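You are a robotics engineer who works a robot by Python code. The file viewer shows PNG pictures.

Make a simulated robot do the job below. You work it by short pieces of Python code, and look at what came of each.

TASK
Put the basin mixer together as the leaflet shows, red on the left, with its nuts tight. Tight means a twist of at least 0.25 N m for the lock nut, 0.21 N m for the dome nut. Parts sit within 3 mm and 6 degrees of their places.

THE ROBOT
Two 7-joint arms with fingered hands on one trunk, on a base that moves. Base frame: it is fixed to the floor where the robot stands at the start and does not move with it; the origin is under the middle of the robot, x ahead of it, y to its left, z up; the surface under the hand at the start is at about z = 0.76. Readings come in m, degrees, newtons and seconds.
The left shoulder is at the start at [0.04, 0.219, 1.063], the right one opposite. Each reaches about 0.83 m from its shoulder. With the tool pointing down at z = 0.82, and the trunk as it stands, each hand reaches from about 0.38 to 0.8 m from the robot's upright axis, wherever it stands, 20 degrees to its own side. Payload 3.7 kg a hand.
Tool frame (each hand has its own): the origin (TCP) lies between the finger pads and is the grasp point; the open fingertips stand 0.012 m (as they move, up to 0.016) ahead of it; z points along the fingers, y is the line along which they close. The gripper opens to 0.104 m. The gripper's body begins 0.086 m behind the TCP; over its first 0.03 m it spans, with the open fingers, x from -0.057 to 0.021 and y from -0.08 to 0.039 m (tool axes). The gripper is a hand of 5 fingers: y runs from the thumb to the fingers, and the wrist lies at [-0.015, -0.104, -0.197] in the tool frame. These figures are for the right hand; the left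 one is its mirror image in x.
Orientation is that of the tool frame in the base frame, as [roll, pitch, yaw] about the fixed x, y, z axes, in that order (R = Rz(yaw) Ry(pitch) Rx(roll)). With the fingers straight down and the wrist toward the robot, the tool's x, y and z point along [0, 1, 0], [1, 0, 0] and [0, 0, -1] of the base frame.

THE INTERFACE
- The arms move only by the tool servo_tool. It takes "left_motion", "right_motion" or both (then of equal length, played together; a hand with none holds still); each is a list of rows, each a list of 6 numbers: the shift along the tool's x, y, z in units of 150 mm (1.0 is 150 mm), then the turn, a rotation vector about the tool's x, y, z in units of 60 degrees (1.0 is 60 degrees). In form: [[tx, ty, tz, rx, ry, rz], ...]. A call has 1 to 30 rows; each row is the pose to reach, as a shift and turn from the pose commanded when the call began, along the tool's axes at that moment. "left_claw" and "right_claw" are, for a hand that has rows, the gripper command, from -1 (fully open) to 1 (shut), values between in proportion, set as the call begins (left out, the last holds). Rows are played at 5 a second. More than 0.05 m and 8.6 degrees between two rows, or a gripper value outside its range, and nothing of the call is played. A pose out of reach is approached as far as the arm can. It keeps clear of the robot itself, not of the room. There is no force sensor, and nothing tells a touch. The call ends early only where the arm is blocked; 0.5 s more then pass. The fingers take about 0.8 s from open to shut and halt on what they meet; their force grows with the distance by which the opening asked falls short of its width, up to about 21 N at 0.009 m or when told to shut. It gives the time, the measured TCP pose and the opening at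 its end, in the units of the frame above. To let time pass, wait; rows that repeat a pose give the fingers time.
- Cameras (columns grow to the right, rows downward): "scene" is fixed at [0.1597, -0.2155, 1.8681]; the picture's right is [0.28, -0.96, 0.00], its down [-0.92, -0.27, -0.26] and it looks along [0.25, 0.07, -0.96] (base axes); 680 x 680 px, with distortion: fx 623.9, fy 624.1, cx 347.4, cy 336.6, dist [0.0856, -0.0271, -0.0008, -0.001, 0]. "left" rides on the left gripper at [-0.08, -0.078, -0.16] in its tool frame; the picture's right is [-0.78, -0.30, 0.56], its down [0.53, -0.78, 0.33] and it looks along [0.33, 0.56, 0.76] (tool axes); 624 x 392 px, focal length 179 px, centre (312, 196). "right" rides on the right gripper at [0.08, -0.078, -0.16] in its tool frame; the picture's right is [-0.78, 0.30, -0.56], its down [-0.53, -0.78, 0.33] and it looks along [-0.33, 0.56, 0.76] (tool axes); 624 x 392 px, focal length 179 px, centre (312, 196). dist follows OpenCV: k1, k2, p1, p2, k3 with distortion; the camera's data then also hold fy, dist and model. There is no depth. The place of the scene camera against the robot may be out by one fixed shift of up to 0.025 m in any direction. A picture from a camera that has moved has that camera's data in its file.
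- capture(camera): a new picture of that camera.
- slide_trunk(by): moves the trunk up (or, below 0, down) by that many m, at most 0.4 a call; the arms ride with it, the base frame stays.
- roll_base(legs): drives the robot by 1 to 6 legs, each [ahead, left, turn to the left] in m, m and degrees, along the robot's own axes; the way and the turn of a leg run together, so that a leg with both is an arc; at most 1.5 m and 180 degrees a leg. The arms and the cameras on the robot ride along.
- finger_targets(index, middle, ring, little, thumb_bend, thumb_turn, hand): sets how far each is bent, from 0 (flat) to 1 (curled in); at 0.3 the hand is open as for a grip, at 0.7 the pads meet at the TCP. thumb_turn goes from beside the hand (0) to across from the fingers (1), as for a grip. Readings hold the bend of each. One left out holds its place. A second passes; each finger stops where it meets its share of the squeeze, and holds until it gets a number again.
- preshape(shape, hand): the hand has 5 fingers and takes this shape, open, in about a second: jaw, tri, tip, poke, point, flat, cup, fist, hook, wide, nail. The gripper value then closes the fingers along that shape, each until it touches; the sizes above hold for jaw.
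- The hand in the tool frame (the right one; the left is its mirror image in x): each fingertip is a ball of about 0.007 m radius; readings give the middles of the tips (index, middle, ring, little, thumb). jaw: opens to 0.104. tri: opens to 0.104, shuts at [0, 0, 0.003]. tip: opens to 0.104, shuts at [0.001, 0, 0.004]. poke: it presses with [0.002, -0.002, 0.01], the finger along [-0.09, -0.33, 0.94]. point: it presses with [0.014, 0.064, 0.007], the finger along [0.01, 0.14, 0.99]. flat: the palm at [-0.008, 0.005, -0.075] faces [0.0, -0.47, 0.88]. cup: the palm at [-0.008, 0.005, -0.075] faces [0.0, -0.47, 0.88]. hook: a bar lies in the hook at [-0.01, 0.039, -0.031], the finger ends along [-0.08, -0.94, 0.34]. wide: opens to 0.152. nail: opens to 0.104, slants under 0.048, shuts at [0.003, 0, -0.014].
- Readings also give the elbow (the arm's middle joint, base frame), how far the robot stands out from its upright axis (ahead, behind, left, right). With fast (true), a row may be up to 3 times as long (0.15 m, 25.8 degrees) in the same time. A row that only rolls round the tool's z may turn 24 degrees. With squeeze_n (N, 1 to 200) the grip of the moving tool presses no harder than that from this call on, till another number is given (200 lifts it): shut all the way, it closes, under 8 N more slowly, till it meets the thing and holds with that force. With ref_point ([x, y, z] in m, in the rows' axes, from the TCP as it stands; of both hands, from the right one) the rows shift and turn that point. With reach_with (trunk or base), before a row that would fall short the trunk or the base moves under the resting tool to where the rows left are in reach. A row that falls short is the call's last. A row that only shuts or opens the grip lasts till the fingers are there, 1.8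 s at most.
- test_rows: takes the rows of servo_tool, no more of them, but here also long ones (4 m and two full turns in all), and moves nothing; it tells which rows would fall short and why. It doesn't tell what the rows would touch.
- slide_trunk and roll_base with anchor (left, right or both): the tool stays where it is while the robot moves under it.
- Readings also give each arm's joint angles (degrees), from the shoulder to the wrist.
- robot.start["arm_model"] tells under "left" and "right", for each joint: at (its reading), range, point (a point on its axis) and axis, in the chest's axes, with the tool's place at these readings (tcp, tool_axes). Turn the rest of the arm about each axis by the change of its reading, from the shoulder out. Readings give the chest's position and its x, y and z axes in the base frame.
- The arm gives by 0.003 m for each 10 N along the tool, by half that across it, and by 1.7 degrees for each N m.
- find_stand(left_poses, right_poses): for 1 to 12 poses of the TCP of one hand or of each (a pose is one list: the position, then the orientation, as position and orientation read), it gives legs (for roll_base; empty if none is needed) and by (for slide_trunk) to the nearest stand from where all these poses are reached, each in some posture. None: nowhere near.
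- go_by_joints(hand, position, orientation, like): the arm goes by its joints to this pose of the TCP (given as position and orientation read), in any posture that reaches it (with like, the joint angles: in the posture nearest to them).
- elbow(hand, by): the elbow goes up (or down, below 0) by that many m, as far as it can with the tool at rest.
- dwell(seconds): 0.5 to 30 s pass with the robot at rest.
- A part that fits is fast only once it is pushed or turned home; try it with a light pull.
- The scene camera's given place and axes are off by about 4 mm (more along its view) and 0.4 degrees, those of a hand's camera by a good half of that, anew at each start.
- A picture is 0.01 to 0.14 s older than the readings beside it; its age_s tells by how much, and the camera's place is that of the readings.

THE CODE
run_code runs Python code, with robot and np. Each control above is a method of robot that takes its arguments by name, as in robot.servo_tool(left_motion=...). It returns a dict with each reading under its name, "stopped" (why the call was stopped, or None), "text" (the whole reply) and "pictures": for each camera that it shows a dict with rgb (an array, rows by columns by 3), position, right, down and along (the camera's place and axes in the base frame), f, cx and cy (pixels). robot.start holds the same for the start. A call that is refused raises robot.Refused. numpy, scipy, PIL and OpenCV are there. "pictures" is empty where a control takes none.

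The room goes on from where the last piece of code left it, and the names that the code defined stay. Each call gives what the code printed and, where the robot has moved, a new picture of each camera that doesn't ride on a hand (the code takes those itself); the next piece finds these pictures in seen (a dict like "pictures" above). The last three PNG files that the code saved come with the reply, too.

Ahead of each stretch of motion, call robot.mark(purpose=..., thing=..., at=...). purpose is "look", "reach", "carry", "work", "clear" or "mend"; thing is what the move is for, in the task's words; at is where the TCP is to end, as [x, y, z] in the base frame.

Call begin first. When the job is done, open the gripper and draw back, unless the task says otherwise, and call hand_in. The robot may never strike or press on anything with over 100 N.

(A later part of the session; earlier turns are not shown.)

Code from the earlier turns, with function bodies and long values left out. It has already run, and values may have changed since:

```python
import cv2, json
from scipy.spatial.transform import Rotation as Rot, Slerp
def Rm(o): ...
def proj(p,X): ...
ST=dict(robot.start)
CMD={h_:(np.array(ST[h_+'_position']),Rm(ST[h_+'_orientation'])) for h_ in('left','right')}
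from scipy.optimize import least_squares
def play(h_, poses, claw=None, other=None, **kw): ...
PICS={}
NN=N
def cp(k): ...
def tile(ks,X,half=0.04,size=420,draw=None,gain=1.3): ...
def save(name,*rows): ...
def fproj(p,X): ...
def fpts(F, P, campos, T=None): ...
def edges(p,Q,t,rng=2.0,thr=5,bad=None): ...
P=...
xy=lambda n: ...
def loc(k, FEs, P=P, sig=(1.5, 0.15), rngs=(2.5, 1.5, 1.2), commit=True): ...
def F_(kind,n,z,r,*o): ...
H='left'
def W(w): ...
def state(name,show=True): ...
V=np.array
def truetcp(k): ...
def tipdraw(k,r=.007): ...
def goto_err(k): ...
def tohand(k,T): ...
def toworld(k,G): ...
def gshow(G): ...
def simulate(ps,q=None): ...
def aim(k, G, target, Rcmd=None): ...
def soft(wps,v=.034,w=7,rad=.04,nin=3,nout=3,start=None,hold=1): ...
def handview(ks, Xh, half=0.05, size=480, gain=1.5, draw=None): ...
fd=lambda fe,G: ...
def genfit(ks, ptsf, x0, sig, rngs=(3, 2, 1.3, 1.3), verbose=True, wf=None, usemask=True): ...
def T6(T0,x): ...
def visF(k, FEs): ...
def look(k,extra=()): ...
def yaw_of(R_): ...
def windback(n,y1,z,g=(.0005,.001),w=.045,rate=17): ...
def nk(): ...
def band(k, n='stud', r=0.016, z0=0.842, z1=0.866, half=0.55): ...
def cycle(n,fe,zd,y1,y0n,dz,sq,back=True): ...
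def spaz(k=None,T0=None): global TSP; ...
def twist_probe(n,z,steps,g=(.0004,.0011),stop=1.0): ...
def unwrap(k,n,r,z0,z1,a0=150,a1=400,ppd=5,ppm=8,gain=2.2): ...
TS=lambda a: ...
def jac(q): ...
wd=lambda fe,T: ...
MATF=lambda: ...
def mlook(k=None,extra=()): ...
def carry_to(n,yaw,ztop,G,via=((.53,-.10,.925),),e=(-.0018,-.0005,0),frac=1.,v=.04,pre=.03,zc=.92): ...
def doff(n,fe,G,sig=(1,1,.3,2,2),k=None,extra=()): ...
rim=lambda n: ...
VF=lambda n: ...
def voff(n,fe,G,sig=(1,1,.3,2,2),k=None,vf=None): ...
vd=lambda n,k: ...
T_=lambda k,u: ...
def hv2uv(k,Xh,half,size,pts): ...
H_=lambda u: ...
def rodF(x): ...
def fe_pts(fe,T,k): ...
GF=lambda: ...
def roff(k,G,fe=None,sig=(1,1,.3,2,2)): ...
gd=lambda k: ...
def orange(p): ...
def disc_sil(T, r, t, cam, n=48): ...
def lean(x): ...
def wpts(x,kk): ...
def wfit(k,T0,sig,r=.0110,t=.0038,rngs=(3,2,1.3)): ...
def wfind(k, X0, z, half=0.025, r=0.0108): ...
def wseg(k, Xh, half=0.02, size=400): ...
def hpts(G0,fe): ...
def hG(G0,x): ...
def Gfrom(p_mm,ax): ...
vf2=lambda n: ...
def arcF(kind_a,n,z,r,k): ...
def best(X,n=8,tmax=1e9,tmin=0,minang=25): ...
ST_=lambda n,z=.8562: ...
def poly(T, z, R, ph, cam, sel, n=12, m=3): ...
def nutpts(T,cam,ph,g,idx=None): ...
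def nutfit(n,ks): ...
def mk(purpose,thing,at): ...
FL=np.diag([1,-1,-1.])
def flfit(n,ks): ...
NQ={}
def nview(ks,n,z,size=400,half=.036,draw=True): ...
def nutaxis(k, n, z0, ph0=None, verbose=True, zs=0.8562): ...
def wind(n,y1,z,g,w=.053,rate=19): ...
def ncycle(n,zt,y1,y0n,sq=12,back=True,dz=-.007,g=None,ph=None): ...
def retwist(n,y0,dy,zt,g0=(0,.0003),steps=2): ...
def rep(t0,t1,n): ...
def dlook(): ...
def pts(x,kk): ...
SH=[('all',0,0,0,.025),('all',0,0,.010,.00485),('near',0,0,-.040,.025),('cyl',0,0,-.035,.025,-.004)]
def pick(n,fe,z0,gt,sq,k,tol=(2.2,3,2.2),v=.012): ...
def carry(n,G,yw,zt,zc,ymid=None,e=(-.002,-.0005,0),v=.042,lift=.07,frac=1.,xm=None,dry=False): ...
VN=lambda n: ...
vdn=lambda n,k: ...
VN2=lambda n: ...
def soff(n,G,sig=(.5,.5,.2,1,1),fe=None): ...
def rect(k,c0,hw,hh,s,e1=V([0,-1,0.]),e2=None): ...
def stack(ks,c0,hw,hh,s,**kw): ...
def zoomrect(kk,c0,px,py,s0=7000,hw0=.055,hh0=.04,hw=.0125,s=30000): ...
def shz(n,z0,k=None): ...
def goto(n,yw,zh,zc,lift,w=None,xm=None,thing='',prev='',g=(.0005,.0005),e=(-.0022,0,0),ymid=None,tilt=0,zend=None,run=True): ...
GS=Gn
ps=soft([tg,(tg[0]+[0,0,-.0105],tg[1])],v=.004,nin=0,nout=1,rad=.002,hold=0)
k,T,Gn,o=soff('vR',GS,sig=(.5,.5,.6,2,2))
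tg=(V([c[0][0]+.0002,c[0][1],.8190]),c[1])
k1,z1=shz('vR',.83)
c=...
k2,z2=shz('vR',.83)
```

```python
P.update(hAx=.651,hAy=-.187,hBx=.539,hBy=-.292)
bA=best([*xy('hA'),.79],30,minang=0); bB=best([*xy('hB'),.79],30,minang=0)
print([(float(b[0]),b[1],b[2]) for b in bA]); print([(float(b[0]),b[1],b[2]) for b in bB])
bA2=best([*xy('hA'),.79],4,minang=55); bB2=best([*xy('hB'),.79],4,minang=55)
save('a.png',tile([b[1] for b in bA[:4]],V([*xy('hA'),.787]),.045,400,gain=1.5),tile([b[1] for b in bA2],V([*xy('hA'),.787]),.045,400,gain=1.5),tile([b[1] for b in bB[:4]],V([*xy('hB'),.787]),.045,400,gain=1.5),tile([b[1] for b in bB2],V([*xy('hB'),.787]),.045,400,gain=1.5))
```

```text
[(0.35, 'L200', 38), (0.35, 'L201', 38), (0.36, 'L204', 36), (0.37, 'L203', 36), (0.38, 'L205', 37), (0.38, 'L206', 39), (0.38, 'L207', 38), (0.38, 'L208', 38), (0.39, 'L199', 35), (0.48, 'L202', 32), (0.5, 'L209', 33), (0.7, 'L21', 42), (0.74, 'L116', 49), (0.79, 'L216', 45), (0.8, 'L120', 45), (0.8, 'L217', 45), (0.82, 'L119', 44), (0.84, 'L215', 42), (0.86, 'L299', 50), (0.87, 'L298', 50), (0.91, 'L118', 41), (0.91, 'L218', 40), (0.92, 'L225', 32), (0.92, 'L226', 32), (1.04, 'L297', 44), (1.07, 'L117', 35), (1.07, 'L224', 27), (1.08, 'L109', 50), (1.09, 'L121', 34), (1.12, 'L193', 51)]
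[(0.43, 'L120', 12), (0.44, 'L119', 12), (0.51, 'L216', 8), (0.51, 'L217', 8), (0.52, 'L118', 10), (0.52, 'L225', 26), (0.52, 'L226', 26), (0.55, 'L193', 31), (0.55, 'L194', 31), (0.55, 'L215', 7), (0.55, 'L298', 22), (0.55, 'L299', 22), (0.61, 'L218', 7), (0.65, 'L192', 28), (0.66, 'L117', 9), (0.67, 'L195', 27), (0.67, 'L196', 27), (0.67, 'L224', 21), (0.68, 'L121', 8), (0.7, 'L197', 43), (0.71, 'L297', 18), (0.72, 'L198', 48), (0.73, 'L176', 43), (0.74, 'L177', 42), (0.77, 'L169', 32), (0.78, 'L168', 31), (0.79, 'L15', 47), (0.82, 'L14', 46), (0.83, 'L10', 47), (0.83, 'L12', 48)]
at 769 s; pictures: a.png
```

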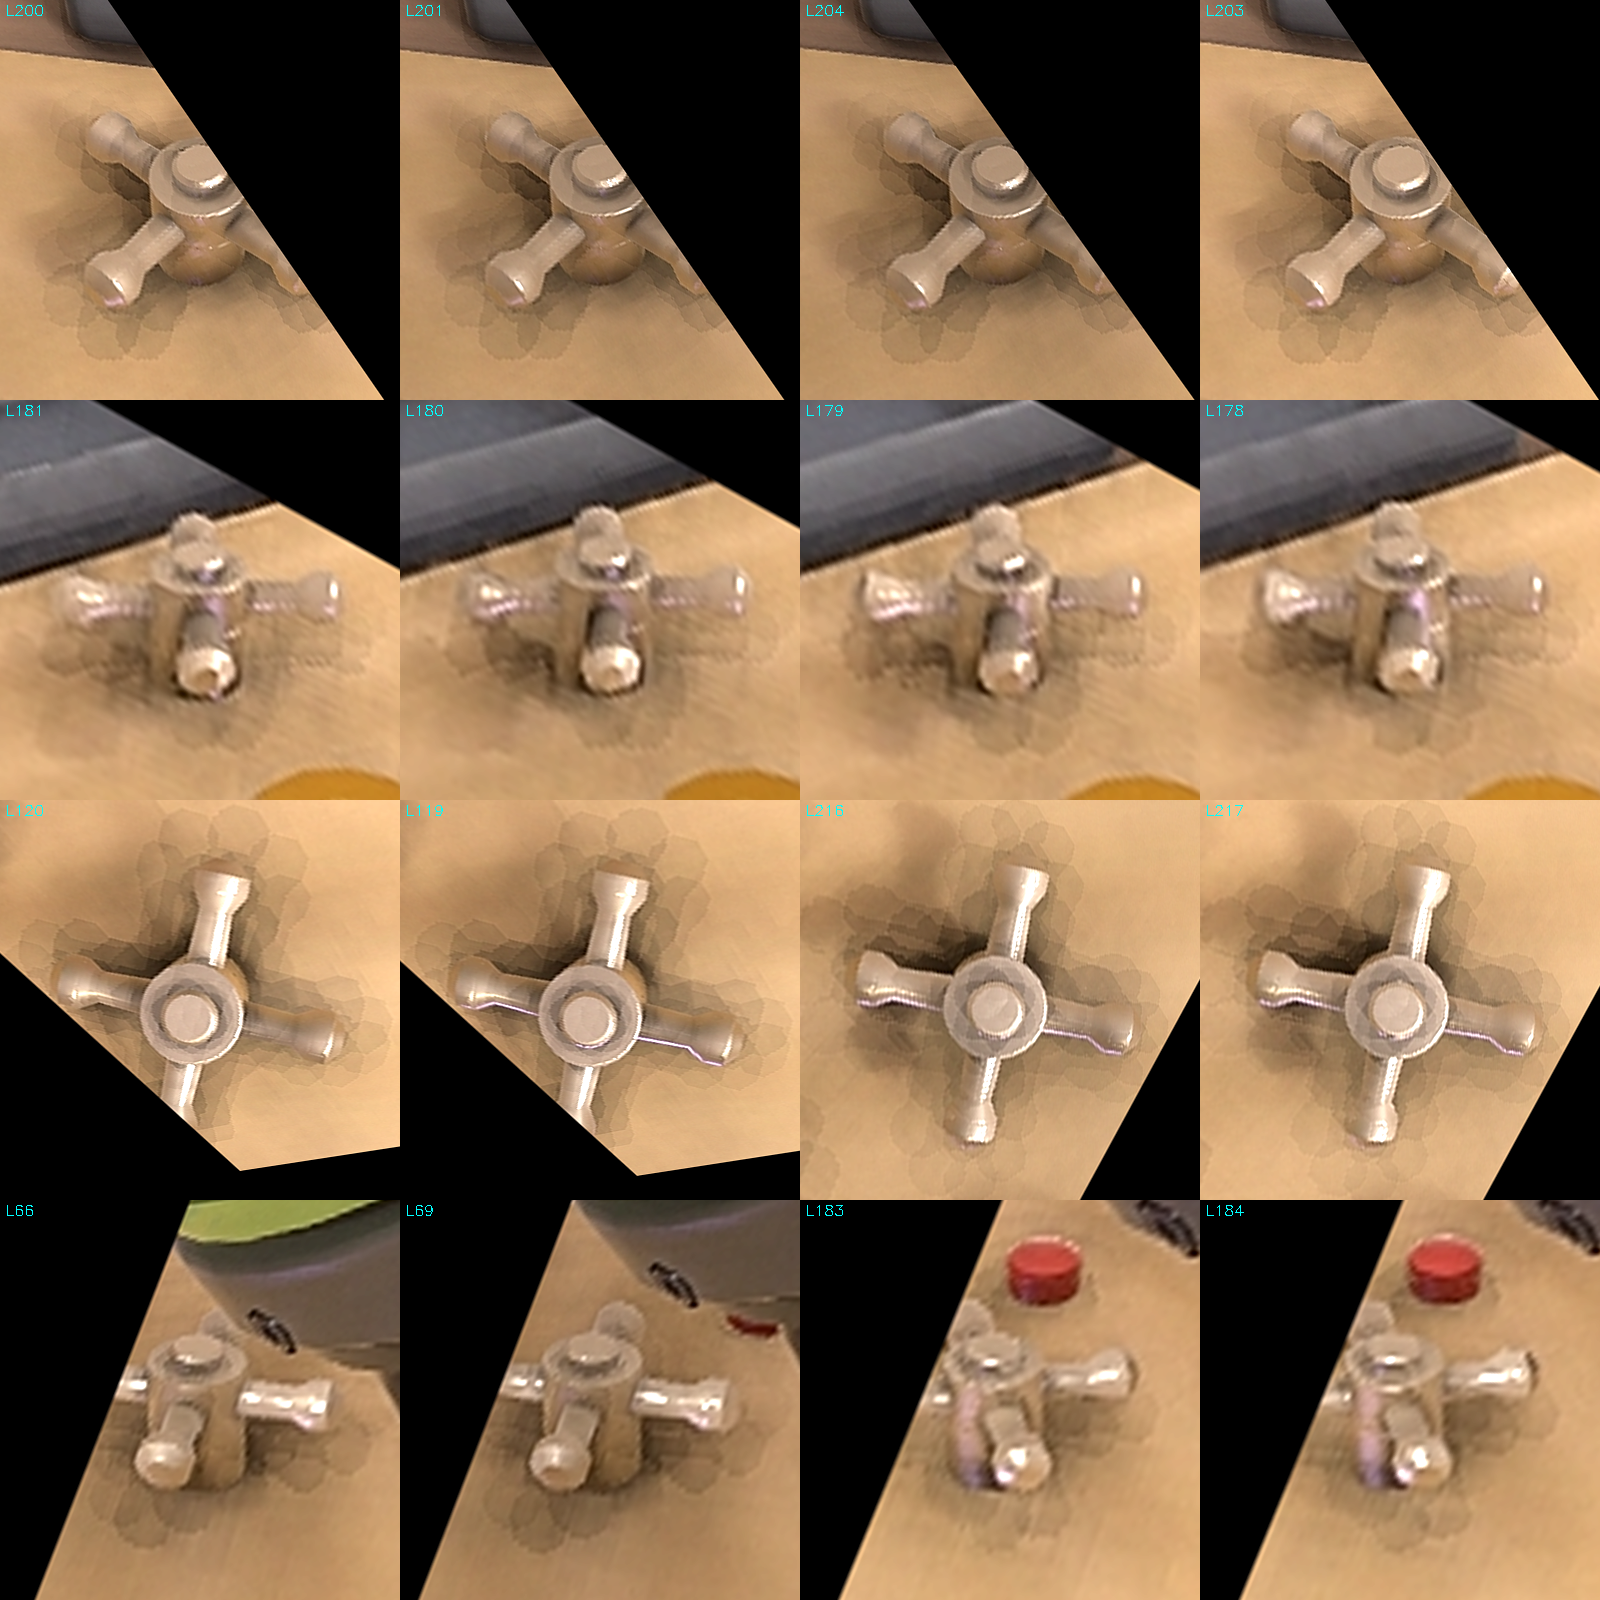

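```python
HG=dict(rh=.011,h=.026,rb=.006,hb=.004,za=-.0075,ra=.0042,rk=.0065,lk=.028)
def hanpts(T,cam,g=HG,hub=True):
    # part frame: origin at the middle of the hub's top face, arms along +-x, +-y
    cl=T[1].T@(cam-T[0]); Q=[];t=[]
    fe=[('all',0,0,0,g['rh']),('all',0,0,g['hb'],g['rb'])]
    for F in fe: a,b=fpts(F,P,cl); Q+=list(a); t+=list(b)
    for i in range(4):
        d=V([np.cos(i*np.pi/2),np.sin(i*np.pi/2),0])
        for l,r in ((.015,g['ra']),(.0175,g['ra']),(.020,g['ra']),(g['lk']-.001,g['rk']),(g['lk']+.0005,g['rk'])):
            C=d*l+[0,0,g['za']]; nrm=np.cross(d,cl-C); nrm/=np.linalg.norm(nrm)
            for s in (-1,1): Q.append(C+s*r*nrm); t.append(d)
    if hub:
        for F in [('cyl',0,0,-g['h']+.002,g['rh'],-.015),('near',0,0,-g['h'],g['rh'])]: a,b=fpts(F,P,cl); Q+=list(a); t+=list(b)
    return np.array(Q)@T[1].T+T[0],np.array(t)@T[1].T
def az_guess(n,k,pts_):
    pass
keys=list(HG)
def hfit(n,ks,az0,free=True,rngs=(3,2,1.3,1.2)):
    def pts(x,kk):
        g={a:HG[a]+x[4+i]/1000 for i,a in enumerate(keys)}
        return hanpts((V([P[n+'x']+x[0]/1000,P[n+'y']+x[1]/1000,.7685+g['h']+x[2]/1000]),Rm([0,0,az0+x[3]])),cp(kk)['position'],g)
    x=genfit(ks,pts,np.zeros(12),[2,2,.5,5]+[1 if free else .01]*8,rngs); return x,pts
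def topview(k,n,z=.787,half=.045,size=400):
    g=(np.arange(size)-(size-1)/2)/(size/2)*half; Q=np.stack([P[n+'x']-g[:,None]+0*g[None],P[n+'y']-g[None]+0*g[:,None],z+0*g[:,None]*g[None]],-1)
    uv=proj(cp(k),Q.reshape(-1,3)).reshape(size,size,2).astype(np.float32); return np.clip(cv2.remap(PICS[k]['rgb'],uv[...,0],uv[...,1],cv2.INTER_CUBIC)*1.5,0,255).astype(np.uint8)
save('a.png',np.hstack([topview(kk,'hA') for kk in ('L225','L224','L216','L21')]),np.hstack([topview(kk,'hB') for kk in ('L216','L225','L298','L193')]))
```

```text
at 769 s; pictures: a.png
```

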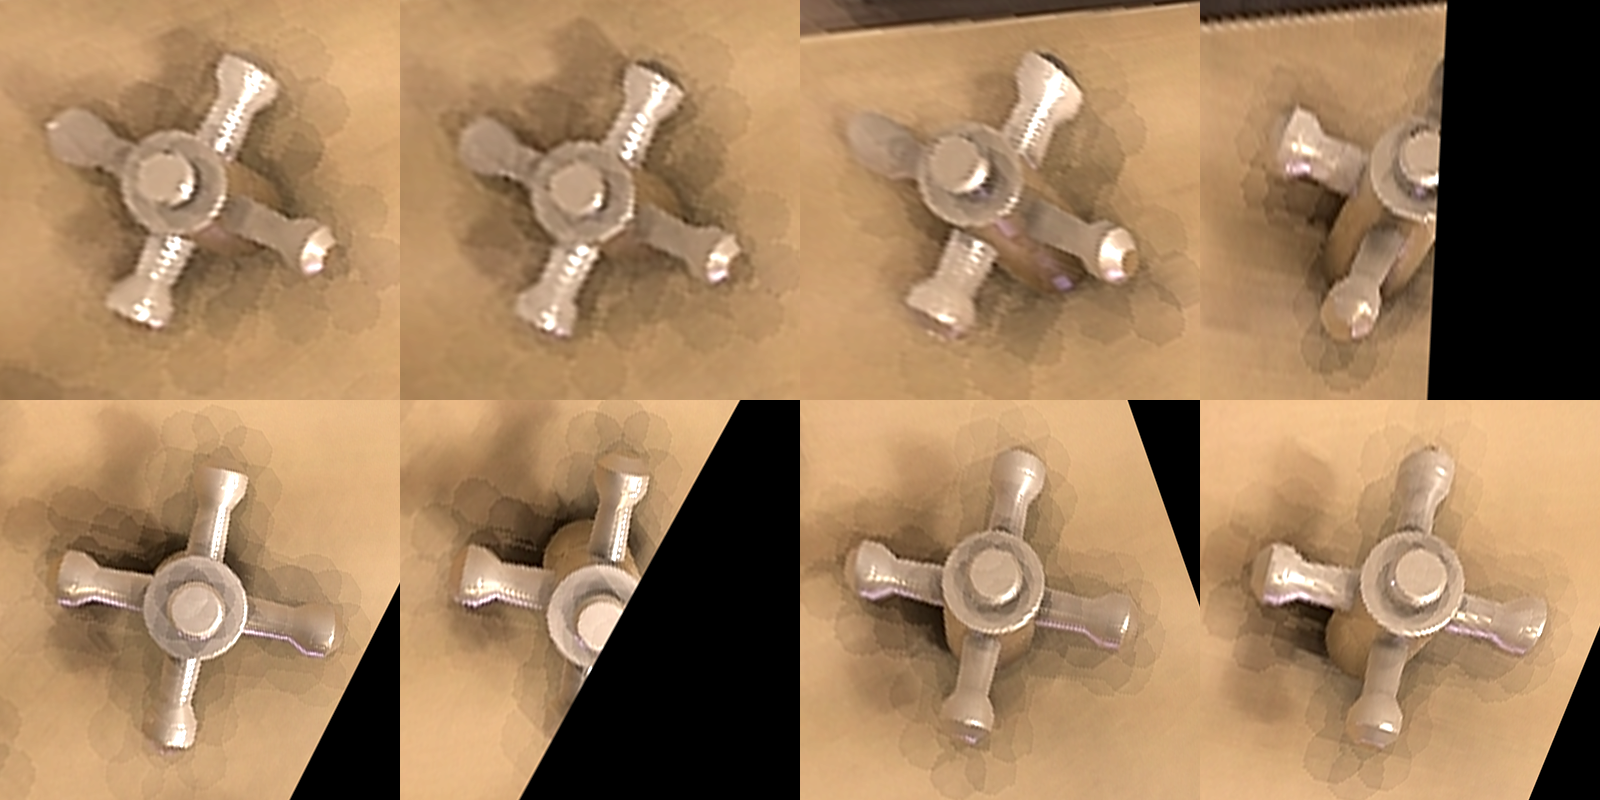

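```python
P.update(hAx=.652,hAy=-.186)
ksB=['L216','L298','L193','L119','L176','L197']; xB,ptsB=hfit('hB',ksB,-11.5)
for i,a in enumerate(keys): HG[a]+=xB[4+i]/1000
P['hBx']+=xB[0]/1000; P['hBy']+=xB[1]/1000; AZ={'hB':-11.5+xB[3]}; print(HG)
xB,ptsB=hfit('hB',ksB,AZ['hB'],False)
ksA=['L225','L224','L216','L203','L298']; xA,ptsA=hfit('hA',ksA,-25,False)
r1=np.hstack([tile([kk],V([*xy('hB'),.787]),.04,400,gain=1.5,draw=[(ptsB(xB,kk)[0],(0,255,0))]) for kk in ksB[:3]+ksB[4:5]])
r2=np.hstack([tile([kk],V([*xy('hA'),.787]),.04,400,gain=1.5,draw=[(ptsA(xA,kk)[0],(0,255,0))]) for kk in ksA[:4]])
P['hAx']+=xA[0]/1000; P['hAy']+=xA[1]/1000; AZ['hA']=-25+xA[3]; print(xy('hA'),xy('hB'),AZ)
save('a.png',r1,r2)
```

```text
x [-0.77  1.    0.13 -0.29  0.03  1.64 -0.04 -1.09 -0.   -0.4  -0.71  0.  ] 
 sd [0.03 0.02 0.2  0.07 0.02 0.21 0.03 0.11 0.11 0.03 0.04 1.  ] med 0.34 n 631
{'rh': np.float64(0.01103334727190538), 'h': np.float64(0.027641459374788662), 'rb': np.float64(0.00596450453023253), 'hb': np.float64(0.0029064045838197066), 'za': np.float64(-0.007500870048714465), 'ra': np.float64(0.0038042013790799763), 'rk': np.float64(0.005790105719520975), 'lk': np.float64(0.028001490816244118)}
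 x [-0.06  0.05  0.25  0.03  0.    0.    0.   -0.   -0.   -0.   -0.   -0.  ] 
 sd [0.03 0.02 0.05 0.07 0.01 0.01 0.01 0.01 0.01 0.01 0.01 0.01] med 0.37 n 635
 x [-1.39 -1.34  0.15 -0.84  0.    0.   -0.    0.   -0.    0.    0.    0.  ] 
 sd [0.06 0.04 0.09 0.1  0.01 0.01 0.01 0.01 0.01 0.01 0.01 0.01] med 0.32 n 551
(np.float64(0.6506081206404799), np.float64(-0.18734436001990326)) (np.float64(0.5382293102542496), np.float64(-0.291002415416767)) {'hB': np.float64(-11.789465987860824), 'hA': np.float64(-25.84380088484101)}
at 769 s; pictures: a.png
```

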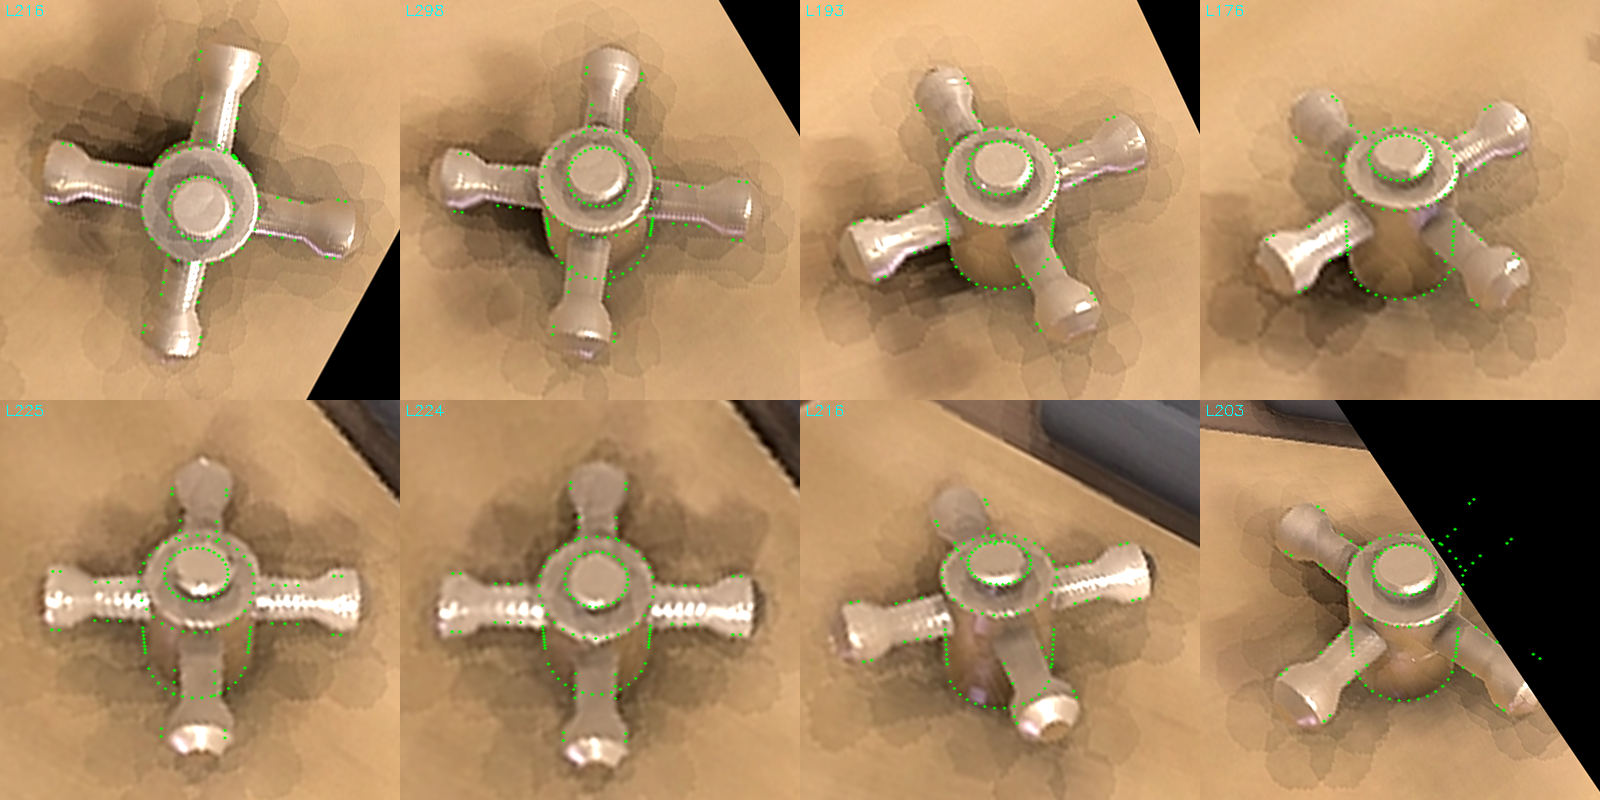

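```python
def hpose(k,T0,sig=(2,2,.1,.3,.3,4),rngs=(3,2,1.3,1.2),hub=True,verbose=True):
    pts=lambda x,kk:hanpts(T6(T0,x),cp(kk)['position'],HG,hub)
    x=genfit([k],pts,np.zeros(6),sig,rngs,verbose=verbose); return T6(T0,x)
azof=lambda T:np.degrees(np.arctan2(T[1][1,0],T[1][0,0]))
hd=lambda T:(lambda kk:[(hanpts(T,cp(kk)['position'])[0],(0,255,0))])
ZH=.7963
goto('hB',33.2,.828,.885,.055,w=.056,thing='cross handle',g=(0,-.0035),zend=.7925)
k=mlook(); T=hpose(k,(V([*xy('hB'),ZH]),Rm([0,0,AZ['hB']]))); print(T[0],azof(T),tohand(k,T)[0]*1000)
save('a.png',np.hstack([handview([k],[0,0,.025],.06,700,draw=lambda kk: tipdraw(kk)+hd(T)(kk)),tile([k],V([*xy('vR'),.815]),.05,700,gain=1.6)]))
```

```text
sim: rows 11 margin 17.2 elbow ymax 0.195 end q [  91.   17. -114.   86. -120.   86.  -56.] [ 0.3932 -0.0682  1.1379]
left t 772.4 at [ 0.5399 -0.2893  0.8284] err mm [-3.5 -0.2  0.4] rot [-0.3  0.1  0.3] w 0.0559 elb [0.3983, -0.0635, 1.1349] q [91.3, 17.8, -112.5, 88.1, -120.3, 87.1, -55.4]
L316 pose corr [-0.01 -0.82 -0.02 -0.01  0.    0.  ] rms 0.97
  tcp [ 0.5404 -0.2903  0.8272] err [-2.9 -1.2 -0.8] n 2 w 0.0559 tips [[-9.7, 35.1, 3.4], [9.3, 35.7, 4.2], [-0.4, -36.1, 3.3]]
 x [ 0.02  0.08 -0.01  0.05 -0.07 -0.23] 
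 sd [0.1  0.12 0.1  0.27 0.25 0.33] med 0.22 n 122
[ 0.5383 -0.2909  0.7963] -12.017121043921868 [ 0.7378 -2.0798 30.8994]
at 772 s; pictures: scene, a.png
```

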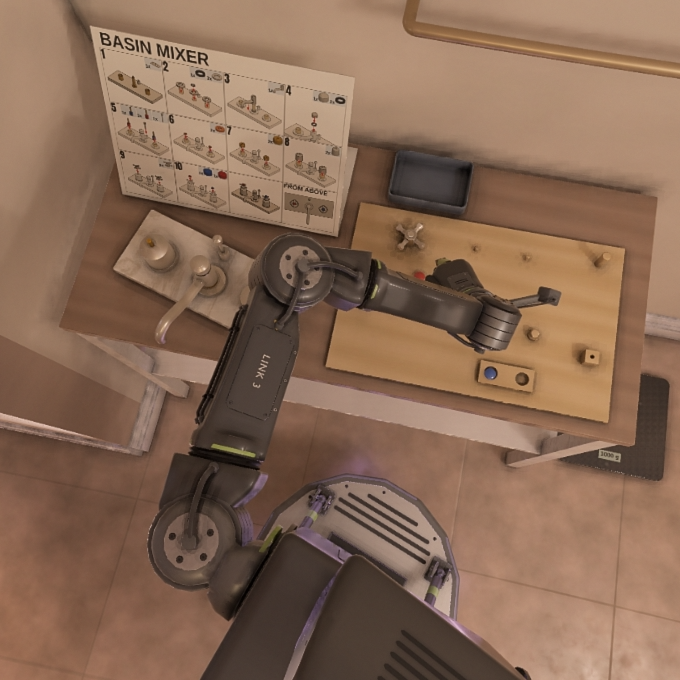

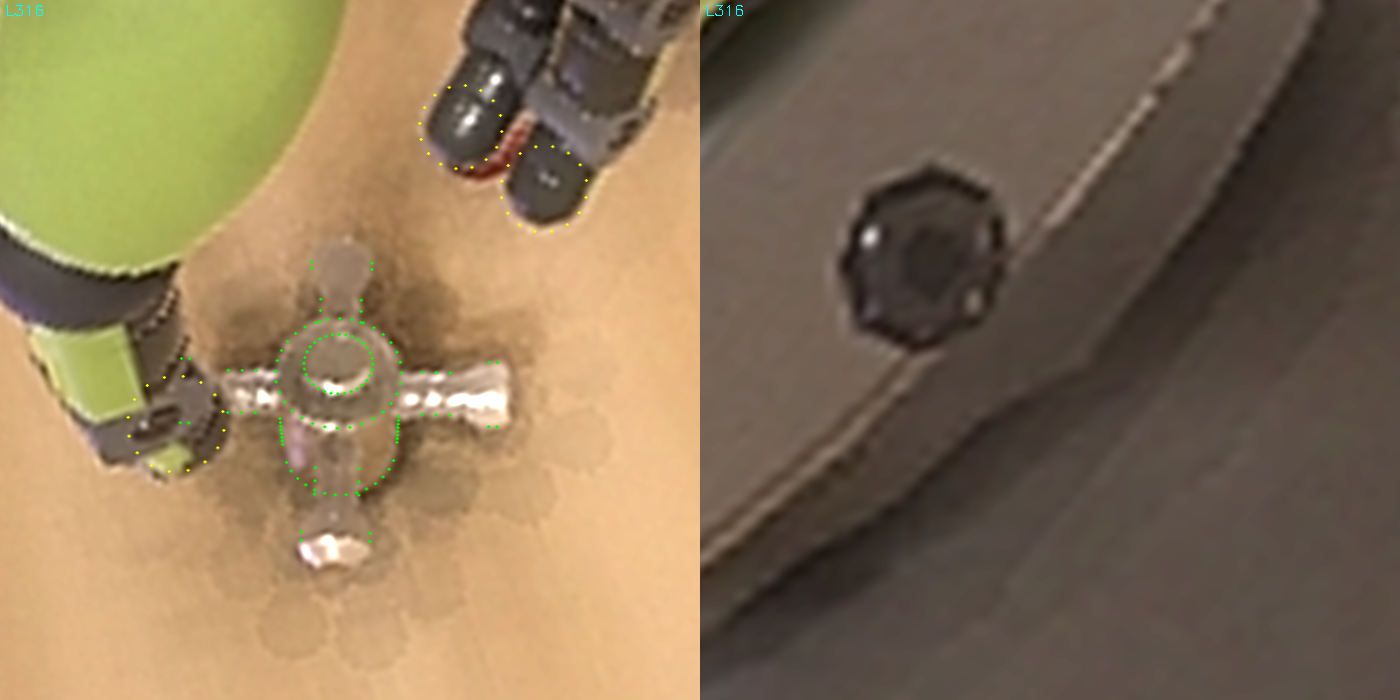

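```python
tg=aim(k,(V([0,-.0035,-.004]),FL),T[0]); print(tg[0]-CMD[H][0])
play(H,soft([tg],v=.012,nin=1,nout=2,hold=0))
k=mlook(); T=hpose(k,(V([*xy('hB'),ZH]),Rm([0,0,AZ['hB']]))); g=tohand(k,T)[0]*1000; print(T[0],azof(T),g)
save('a.png',handview([k],[0,0,.0],.05,700,draw=lambda kk: tipdraw(kk)+hd(T)(kk)))
```

```text
[ 0.0008  0.0012 -0.0349]
left t 773.6 at [ 0.5407 -0.2869  0.7941] err mm [-3.4  0.9  1. ] rot [-0.2  0.1  0.3] w 0.0559 elb [0.3932, -0.0673, 1.1178] q [87.8, 16.9, -114.3, 85.5, -122.9, 84.4, -54.2]
L317 pose corr [0.   0.26 0.02 0.   0.   0.  ] rms 1.1
  tcp [ 0.5411 -0.2878  0.7937] err [-3.   0.   0.6] n 2 w 0.0559 tips [[-9.7, 35.1, 3.4], [9.3, 35.7, 4.2], [-0.4, -36.1, 3.3]]
 x [-0.08 -0.05 -0.    0.06 -0.03  0.42] 
 sd [0.09 0.12 0.1  0.27 0.24 0.3 ] med 0.19 n 121
[ 0.5381 -0.291   0.7963] -11.371025353783512 [-1.0442 -4.3019 -2.575 ]
at 774 s; pictures: scene, a.png
```

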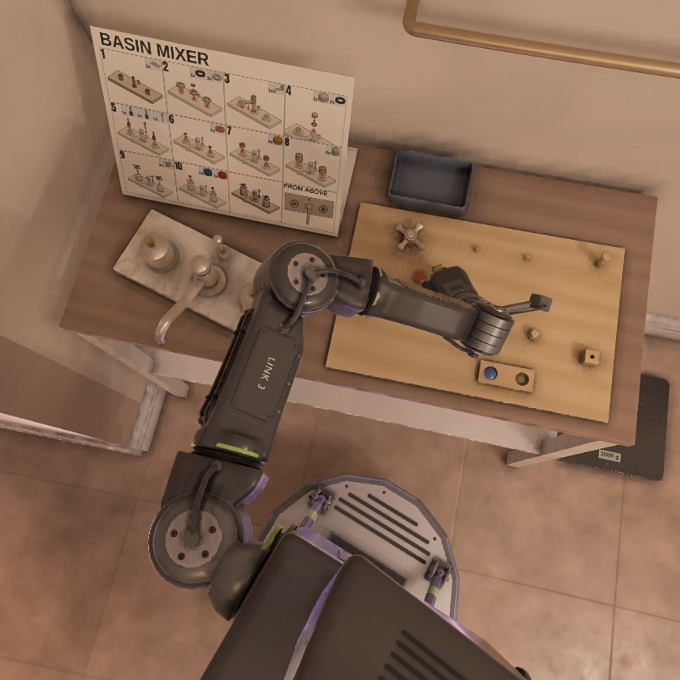

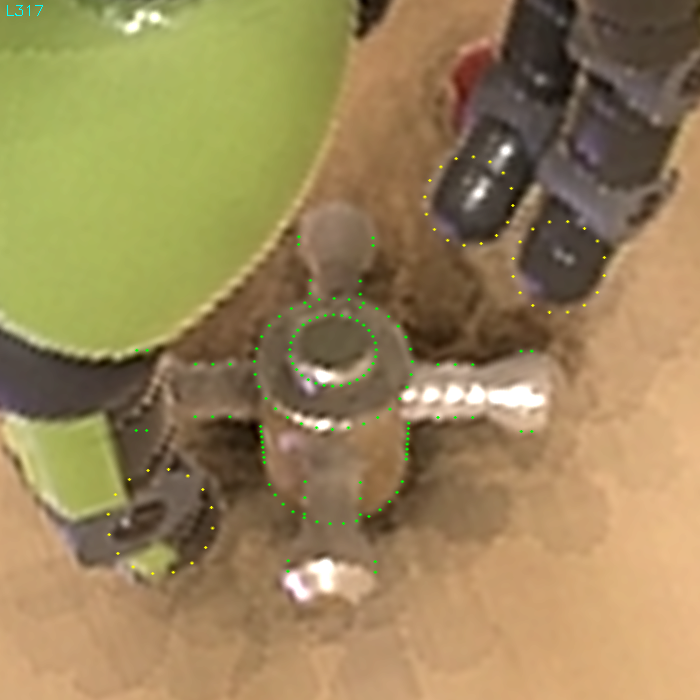

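```python
tg=aim(k,(V([-.0002,-.004,-.004]),FL),T[0]); print(tg[0]-CMD[H][0])
play(H,[tg]); play(H,[tg],claw=1,squeeze_n=10)
k2=mlook(); T=hpose(k2,T,sig=(2,2,.2,2,2,5)); GH=tohand(k2,T); gshow(GH); print(azof(T))
save('a.png',handview([k2],[0,0,.0],.05,700,draw=lambda kk: tipdraw(kk)+hd(T)(kk)))
```

```text
[ 0.0002 -0.0009 -0.0014]
left t 774.0 at [ 0.5418 -0.2866  0.7932] err mm [-2.5  2.1  1.5] rot [-0.3  0.1  0.3] w 0.0559 elb [0.3944, -0.0707, 1.116] q [87.6, 16.7, -114.3, 85.1, -122.9, 84.3, -54.3]
left t 775.7 at [ 0.5419 -0.2866  0.7936] err mm [-2.4  2.1  1.9] rot [-0.3  0.1  0.3] w 0.0219 elb [0.3944, -0.0707, 1.116] q [87.7, 16.7, -114.3, 85.1, -122.9, 84.3, -54.3]
L318 pose corr [ 1.02  0.14 -0.1   0.   -0.    0.01] rms 1.18
  tcp [ 0.5424 -0.2889  0.7925] err [-2.  -0.1  0.8] n 2 w 0.0219 tips [[-9.0, 16.9, 4.3], [8.5, 11.5, 5.3], [-0.1, -26.6, 2.6]]
 x [ 0.23 -0.2   0.02  0.94 -3.32 -0.4 ] 
 sd [0.16 0.19 0.2  0.71 0.53 0.43] med 0.38 n 103
  in hand mm [ 0.19 -4.66 -3.84] axis [ 0.78 -3.58]
-11.817601511348482
at 776 s; pictures: scene, a.png
```

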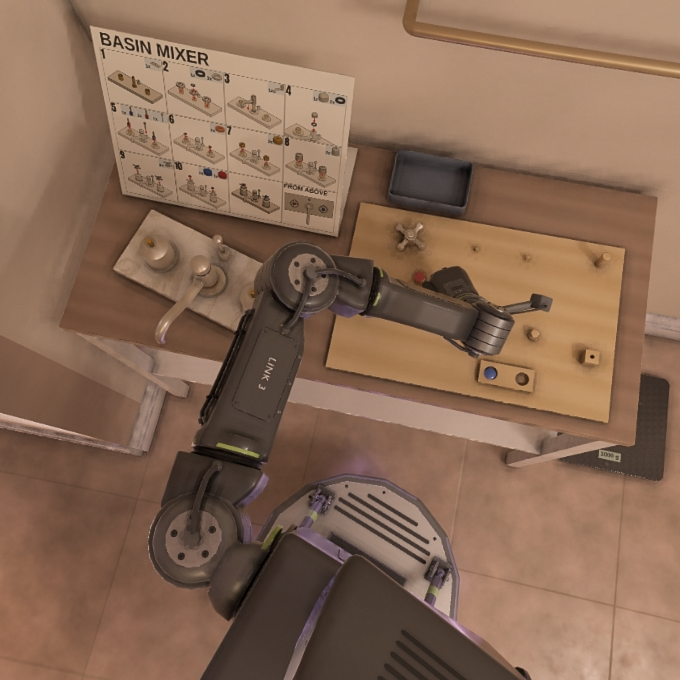

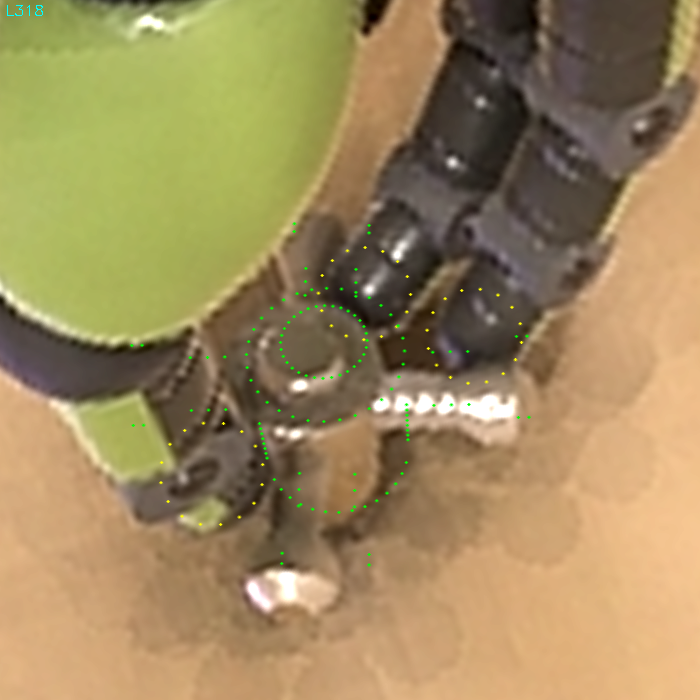

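```python
def occl(k,Q):
    # points hidden by the three gripping digits (capsules) 
    pp,R_=truetcp(k); c=cp(k)['position']; tp=np.array(PICS[k]['st']['left_fingertips']); hid=np.zeros(len(Q),bool)
    for i,dv,r in ((0,[0,.013,-.03],.0075),(1,[0,.013,-.03],.0075),(4,[0,-.018,-.022],.0105)):
        for f in np.linspace(0,1,8):
            X=pp+R_@(tp[i]+f*V(dv)); d=Q-c; L=np.linalg.norm(d,axis=1); u=d/L[:,None]; s=(X-c)@u.T; dist=np.linalg.norm(c+u*s[:,None]-X,axis=1)
            hid|=(dist<r)&((s<L+.004)|(dist<r))
    return hid
def hpose(k,T0,sig=(2,2,.1,.3,.3,4),rngs=(3,2,1.3,1.2),hub=True,verbose=True):
    Q0=hanpts(T0,cp(k)['position'],HG,hub)[0]; keep=~occl(k,Q0)
    def pts(x,kk):
        Q,t=hanpts(T6(T0,x),cp(kk)['position'],HG,hub); return Q[keep],t[keep]
    x=genfit([k],pts,np.zeros(6),sig,rngs,verbose=verbose); T=T6(T0,x); NQ[k]=pts(x,k)[0]; return T
k=k2
for dy,dx in ((-9,1),(-8,0),(-9.5,2)):
    G0=(V([dx,dy,-3.8])/1000,tohand(k,(V([0,0,0.]),Rm([0,0,-12])))[1]); T=hpose(k,toworld(k,G0),sig=(2,2,.2,2,2,5)); GH=tohand(k,T); gshow(GH); print(azof(T))
save('a.png',handview([k],[0,-.008,.0],.04,800,gain=1.9,draw=lambda kk: [(NQ[kk],(0,255,0))]))
```

```text
x [ 0.45  0.34  0.02 -0.51 -0.07 -2.23] 
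 sd [0.12 0.18 0.2  0.69 0.53 0.5 ] med 0.29 n 86
  in hand mm [ 1.03 -8.44 -3.82] axis [0.23 0.  ]
-14.22697825751286
 x [-0.83  0.57  0.02 -0.47  0.24 -1.76] 
 sd [0.12 0.18 0.2  0.69 0.53 0.47] med 0.29 n 83
  in hand mm [ 0.93 -8.38 -3.82] axis [0.02 0.23]
-13.75718517228914
 x [ 1.3  -0.26  0.01 -0.13 -0.53 -2.78] 
 sd [0.13 0.18 0.2  0.7  0.54 0.5 ] med 0.29 n 82
  in hand mm [ 1.07 -8.56 -3.81] axis [ 0.17 -0.6 ]
-14.781310062474937
at 776 s; pictures: a.png
```

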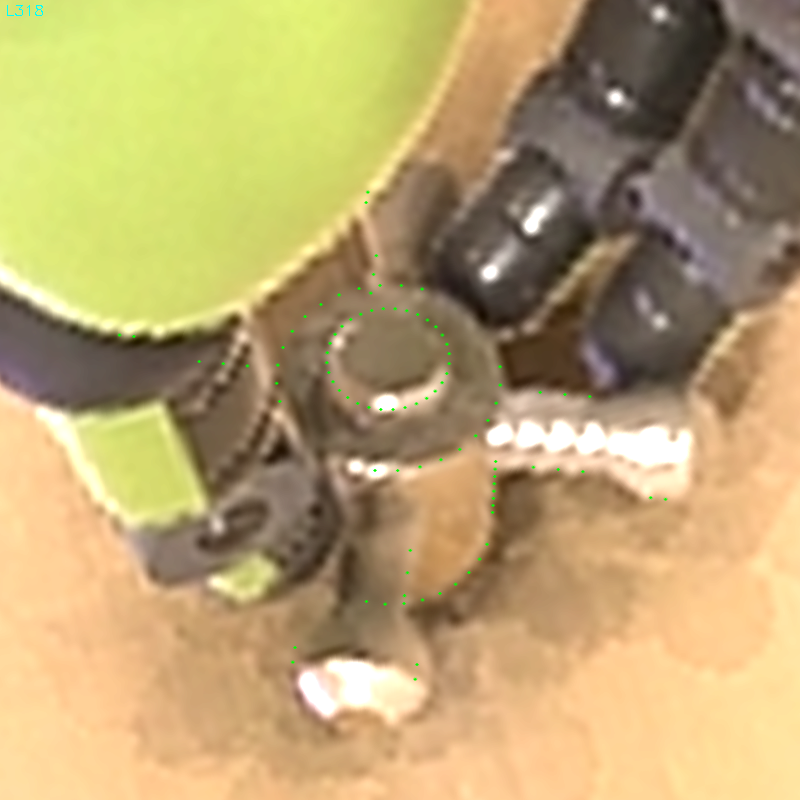

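```python
c=CMD[H]; mk('carry','cross handle',[*xy('vL'),.89])
play(H,[(c[0]+[0,0,z_],c[1]) for z_ in (.002,.007,.016,.028,.038,.043)])
k=mlook()
def hmulti(k,G,sig=(1,1,.3,2,2,3),das=(-4,-2,0,2,4)):
    out=[]
    for da in das:
        T0=toworld(k,G); T0=(T0[0],Rm([0,0,da])@T0[1]); T=hpose(k,T0,sig=sig,verbose=False); Q,t=hanpts(T,cp(k)['position']); keep=~occl(k,Q); e,nn,w=edges(cp(k),Q[keep],t[keep],1.2)
        r=((fproj(cp(k),Q[keep])-e)*nn).sum(1); sc=np.sum(np.where(w>0,np.minimum(r**2,.6),.4)); out.append((sc,T,NQ[k])); G1=tohand(k,T); print('   ',da,round(sc,1),round(azof(T),1),(G1[0]*1000).round(1),np.degrees(G1[1][:2,2]).round(1))
    sc,T,NQ[k]=min(out,key=lambda a:a[0]); return T
T=hmulti(k,GH); GH=tohand(k,T); gshow(GH)
save('a.png',np.hstack([handview([k],[0,-.008,.0],.04,750,gain=1.9,draw=lambda kk: [(NQ[kk],(0,255,0))]),handview([k],[0,-.008,.0],.04,750,gain=1.9)]))
```

```text
left t 777.3 at [ 0.5422 -0.2884  0.8353] err mm [-2.1  0.3  0.6] rot [-0.3  0.1  0.3] w 0.0191 elb [0.3934, -0.0629, 1.1419] q [92.1, 18.1, -112.1, 88.2, -119.7, 87.5, -56.1]
L319 pose corr [-0.31 -1.55 -0.01 -0.01  0.   -0.  ] rms 1.12
  tcp [ 0.5429 -0.2899  0.8351] err [-1.5 -1.2  0.4] n 2 w 0.0191 tips [[-7.9, 14.0, 3.2], [7.5, 12.6, 3.5], [0.7, -20.6, 2.7]]
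    -4 28.2 -18.3 [ 2.3 -7.7 -3.9] [ 5.6 -0.2]
    -2 28.2 -18.3 [ 2.3 -7.8 -3.9] [ 5.6 -0.5]
    0 28.5 -18.1 [ 2.3 -7.7 -3.9] [ 5.4 -0.4]
    2 29.6 -16.8 [ 2.5 -7.8 -3.9] [5.  0.2]
    4 28.4 -8.8 [ 2.4 -7.9 -3.9] [ 4.9 -0.5]
  in hand mm [ 2.34 -7.71 -3.9 ] axis [ 5.61 -0.23]
at 777 s; pictures: scene, a.png
```

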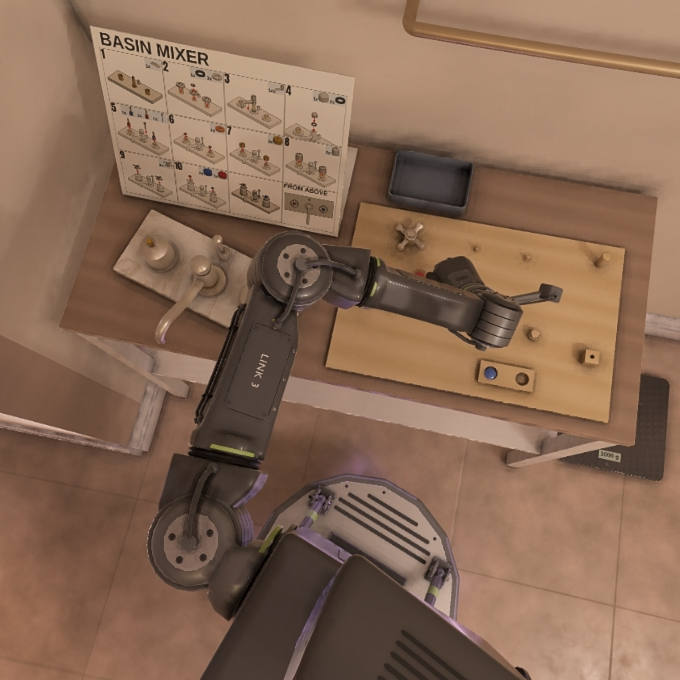

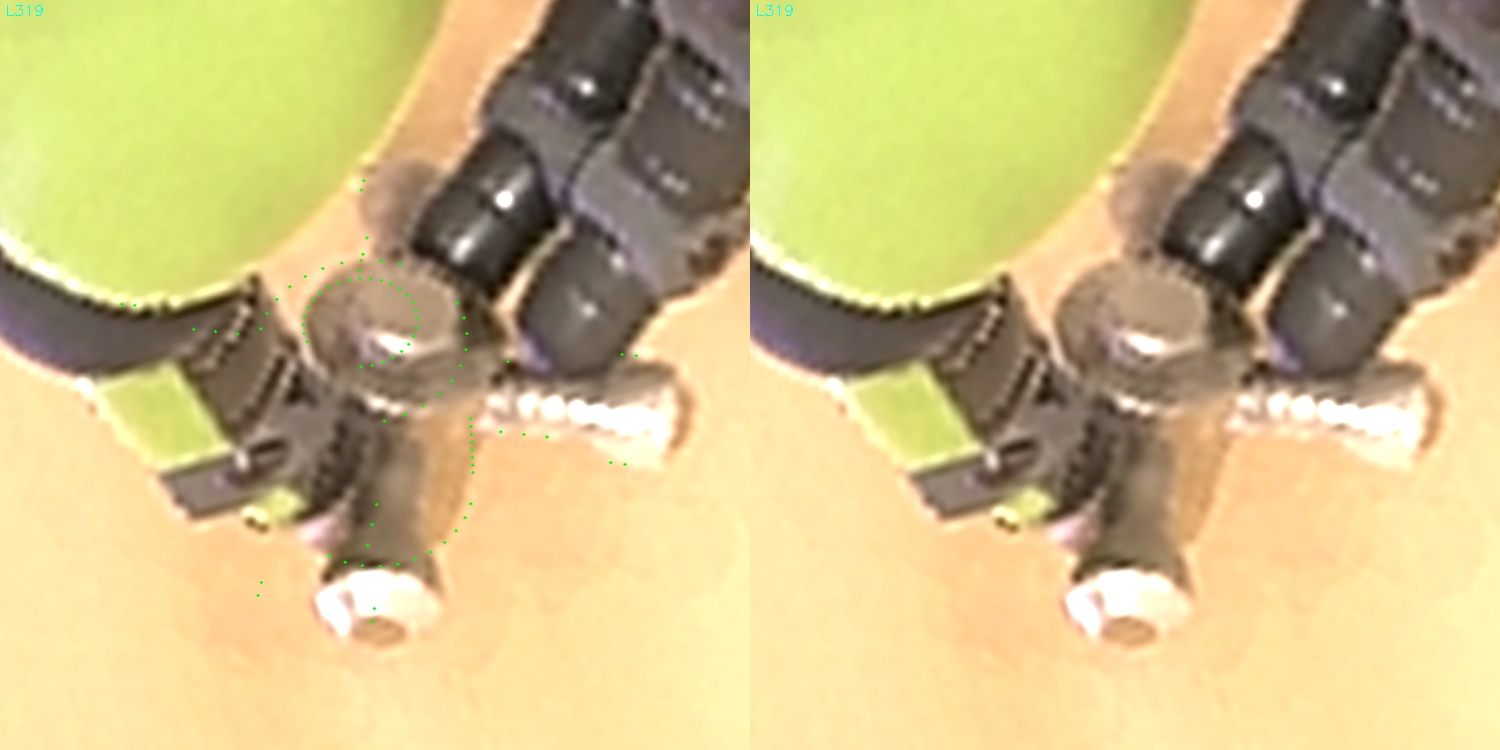

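```python
def pnp(k,G0,uv,Xs,sig=(5,5,2,20,20,20)):
    T0=toworld(k,G0)
    def f(x):
        T=T6(T0,x); return np.r_[(fproj(cp(k),V(Xs)@T[1].T+T[0])-uv).ravel()/.5,x/V(sig)]
    s=least_squares(f,np.zeros(6)); print('res',s.fun[:-6].round(1)); return T6(T0,s.x)
Gref=(V([1,-8.4,-3.8])/1000,tohand(k2,(V([0,0,0.]),Rm([0,0,-14])))[1])
# which arm points where: near arm is at azimuth -14-90
uv=hv2uv(k,[0,-.008,0],.04,750,[(378,632),(688,408),(398,200),(402,305),(402,332)])
T=pnp(k,Gref,uv,[[0,-.032,-.0075],[.032,0,-.0075],[0,.028,-.0075],[0,0,.004],[0,0,0]]); G1=tohand(k,T); gshow(G1); print(azof(T))
T=hmulti(k,G1,sig=(1,1,.6,3,3,3),das=(-2,0,2)); GH=tohand(k,T); gshow(GH)
save('a.png',handview([k],[0,-.008,.0],.04,750,gain=1.6,draw=lambda kk: [(NQ[kk],(0,255,0))]+tipdraw(kk)))
```

```text
res [-0.2 -0.3 -0.3  0.5  0.2 -0.6  0.5 -0.1  0.   0.6]
  in hand mm [-0.46 -4.96 -5.36] axis [1.77 8.71]
-11.393126624371204
    -2 18.5 -12.9 [-0.4 -4.5 -5.1] [ 1.1 11.4]
    0 18.3 -12.8 [-0.4 -4.5 -5. ] [ 1.  11.4]
    2 18.5 -12.8 [-0.4 -4.5 -5.1] [ 0.9 11.4]
  in hand mm [-0.41 -4.48 -5.04] axis [ 0.97 11.4 ]
at 777 s; pictures: a.png
```

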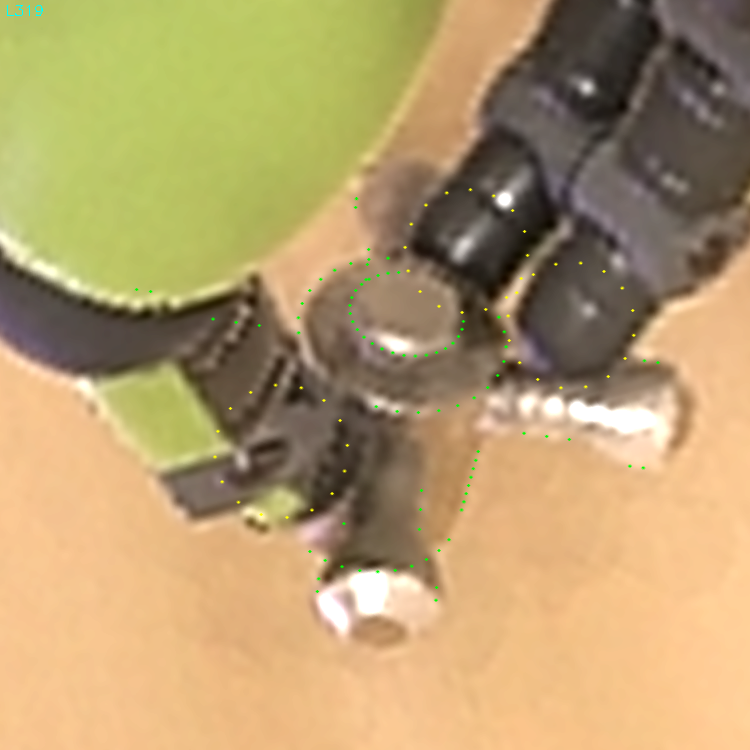

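```python
AZD=np.degrees(np.arctan2(P['vLy']-P['vRy'],P['vLx']-P['vRx']))-90; print(AZD)
HB=V([0,0,-HG['h']])
def hcarry(n,G,zb,zc,e=(-.0018,-.0005,0),v=.036):
    Rt=Rm([0,0,AZD])@G[1].T; tg=(V([*xy(n),zb])-Rt@(G[0]+G[1]@HB)-V(e),Rt); c=CMD[H]; sl=Slerp([0,1],Rot.from_matrix([c[1],Rt]))
    d=tg[0]-c[0]; d[2]=0; u=d/np.linalg.norm(d)
    ps=soft([(V([*(c[0]+d*.45)[:2],zc]),sl(.5).as_matrix()),(V([*(tg[0]-u*.015)[:2],zc]),Rt),tg],v=v,w=6,rad=.03,nin=2,nout=4); simulate(ps); print(np.array([p for p,_ in ps]).round(3).tolist()); return ps
ps=hcarry('vL',GH,.866,.915)
```

```text
-10.865596828058756
sim: rows 20 margin 20.0 elbow ymax 0.249 end q [ 112.  107. -120.  109. -144.   59. -112.] [0.0854 0.2487 1.0981]
[[0.543, -0.279, 0.838], [0.541, -0.255, 0.846], [0.538, -0.221, 0.857], [0.534, -0.19, 0.867], [0.531, -0.157, 0.879], [0.528, -0.123, 0.89], [0.524, -0.089, 0.901], [0.521, -0.055, 0.911], [0.518, -0.023, 0.915], [0.514, 0.013, 0.915], [0.511, 0.049, 0.915], [0.507, 0.084, 0.915], [0.503, 0.12, 0.915], [0.5, 0.156, 0.915], [0.497, 0.188, 0.915], [0.494, 0.216, 0.915], [0.492, 0.236, 0.908], [0.491, 0.244, 0.896], [0.491, 0.247, 0.89], [0.491, 0.247, 0.89]]
at 777 s; pictures: none, as the robot has not moved
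```

```python
mk('carry','cross handle',ps[-1][0]); play(H,ps)
SHZ=.8294
VS=lambda n:[F_('near',n,SHZ,.025),F_('near',n,SHZ-.04,.025),F_('cyl',n,SHZ-.035,.025,SHZ-.004),F_('near',n,.7808,.029)]
def hoff(n,G,sig=(1,1,.3,2,2,2),k=None,das=(0,)):
    if k is None: k=nk(); state(k,False)
    NN[k]=np.zeros(6); loc(k,VS(n)+visF(k,VN2(n)[1:3]),sig=(2,.05),rngs=(3,2,1.2))
    T=hmulti(k,G,sig=sig,das=das); Gn=tohand(k,T); o=T[0]+T[1]@HB-[*xy(n),0]
    print(' ',k,'foot off',(o*1000).round(1),'tilt',np.degrees(T[1][:2,2]).round(1),'az',round(azof(T),1),'err',(goto_err(k)[0]*1000).round(1),ST['left_grip_width'],(np.array(ST['left_fingertips'])[[0,1,4]]*1000).round(1).tolist()); return k,T,Gn,o
vsd=lambda n,k:[(fpts(F,P,cp(k)['position'])[0],(0,0,255)) for F in VS(n)]
k,T,Gn,o=hoff('vL',GH,das=(-2,0,2))
save('a.png',np.hstack([handview([k],[0,-.008,.025],.06,780,gain=1.6,draw=lambda kk: [(NQ[kk],(0,255,0))]+vsd('vL',kk)+ST_('vL')),handview([k],[0,-.008,.01],.04,780,gain=1.9)]))
```

```text
left t 782.0 at [0.4886 0.2476 0.8907] err mm [-2.1  0.3  1.1] rot [-0.2 -0.2  0.1] w 0.0198 elb [0.0809, 0.2499, 1.1038] q [111.4, 107.4, -120.5, 109.4, -144.6, 58.7, -111.0]
L320 pose corr [-0.97 -0.31  3.13  0.    0.   -0.  ] rms 1.2
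    -2 14.2 -13.2 [-0.5 -4.  -5. ] [-1.6  9.8]
    0 17.6 -10.4 [-0.8 -4.7 -5.1] [ 1. 13.]
    2 17.5 -10.2 [-0.8 -4.7 -5.1] [ 1.  13.1]
  L320 foot off [  1.5   1.6 870.3] tilt [ 0.  -2.9] az -13.2 err [-0.7 -0.5  4.2] 0.0198 [[-7.9, 14.0, 3.2], [8.6, 11.8, 3.6], [0.8, -20.1, 1.3]]
at 782 s; pictures: scene, a.png
```

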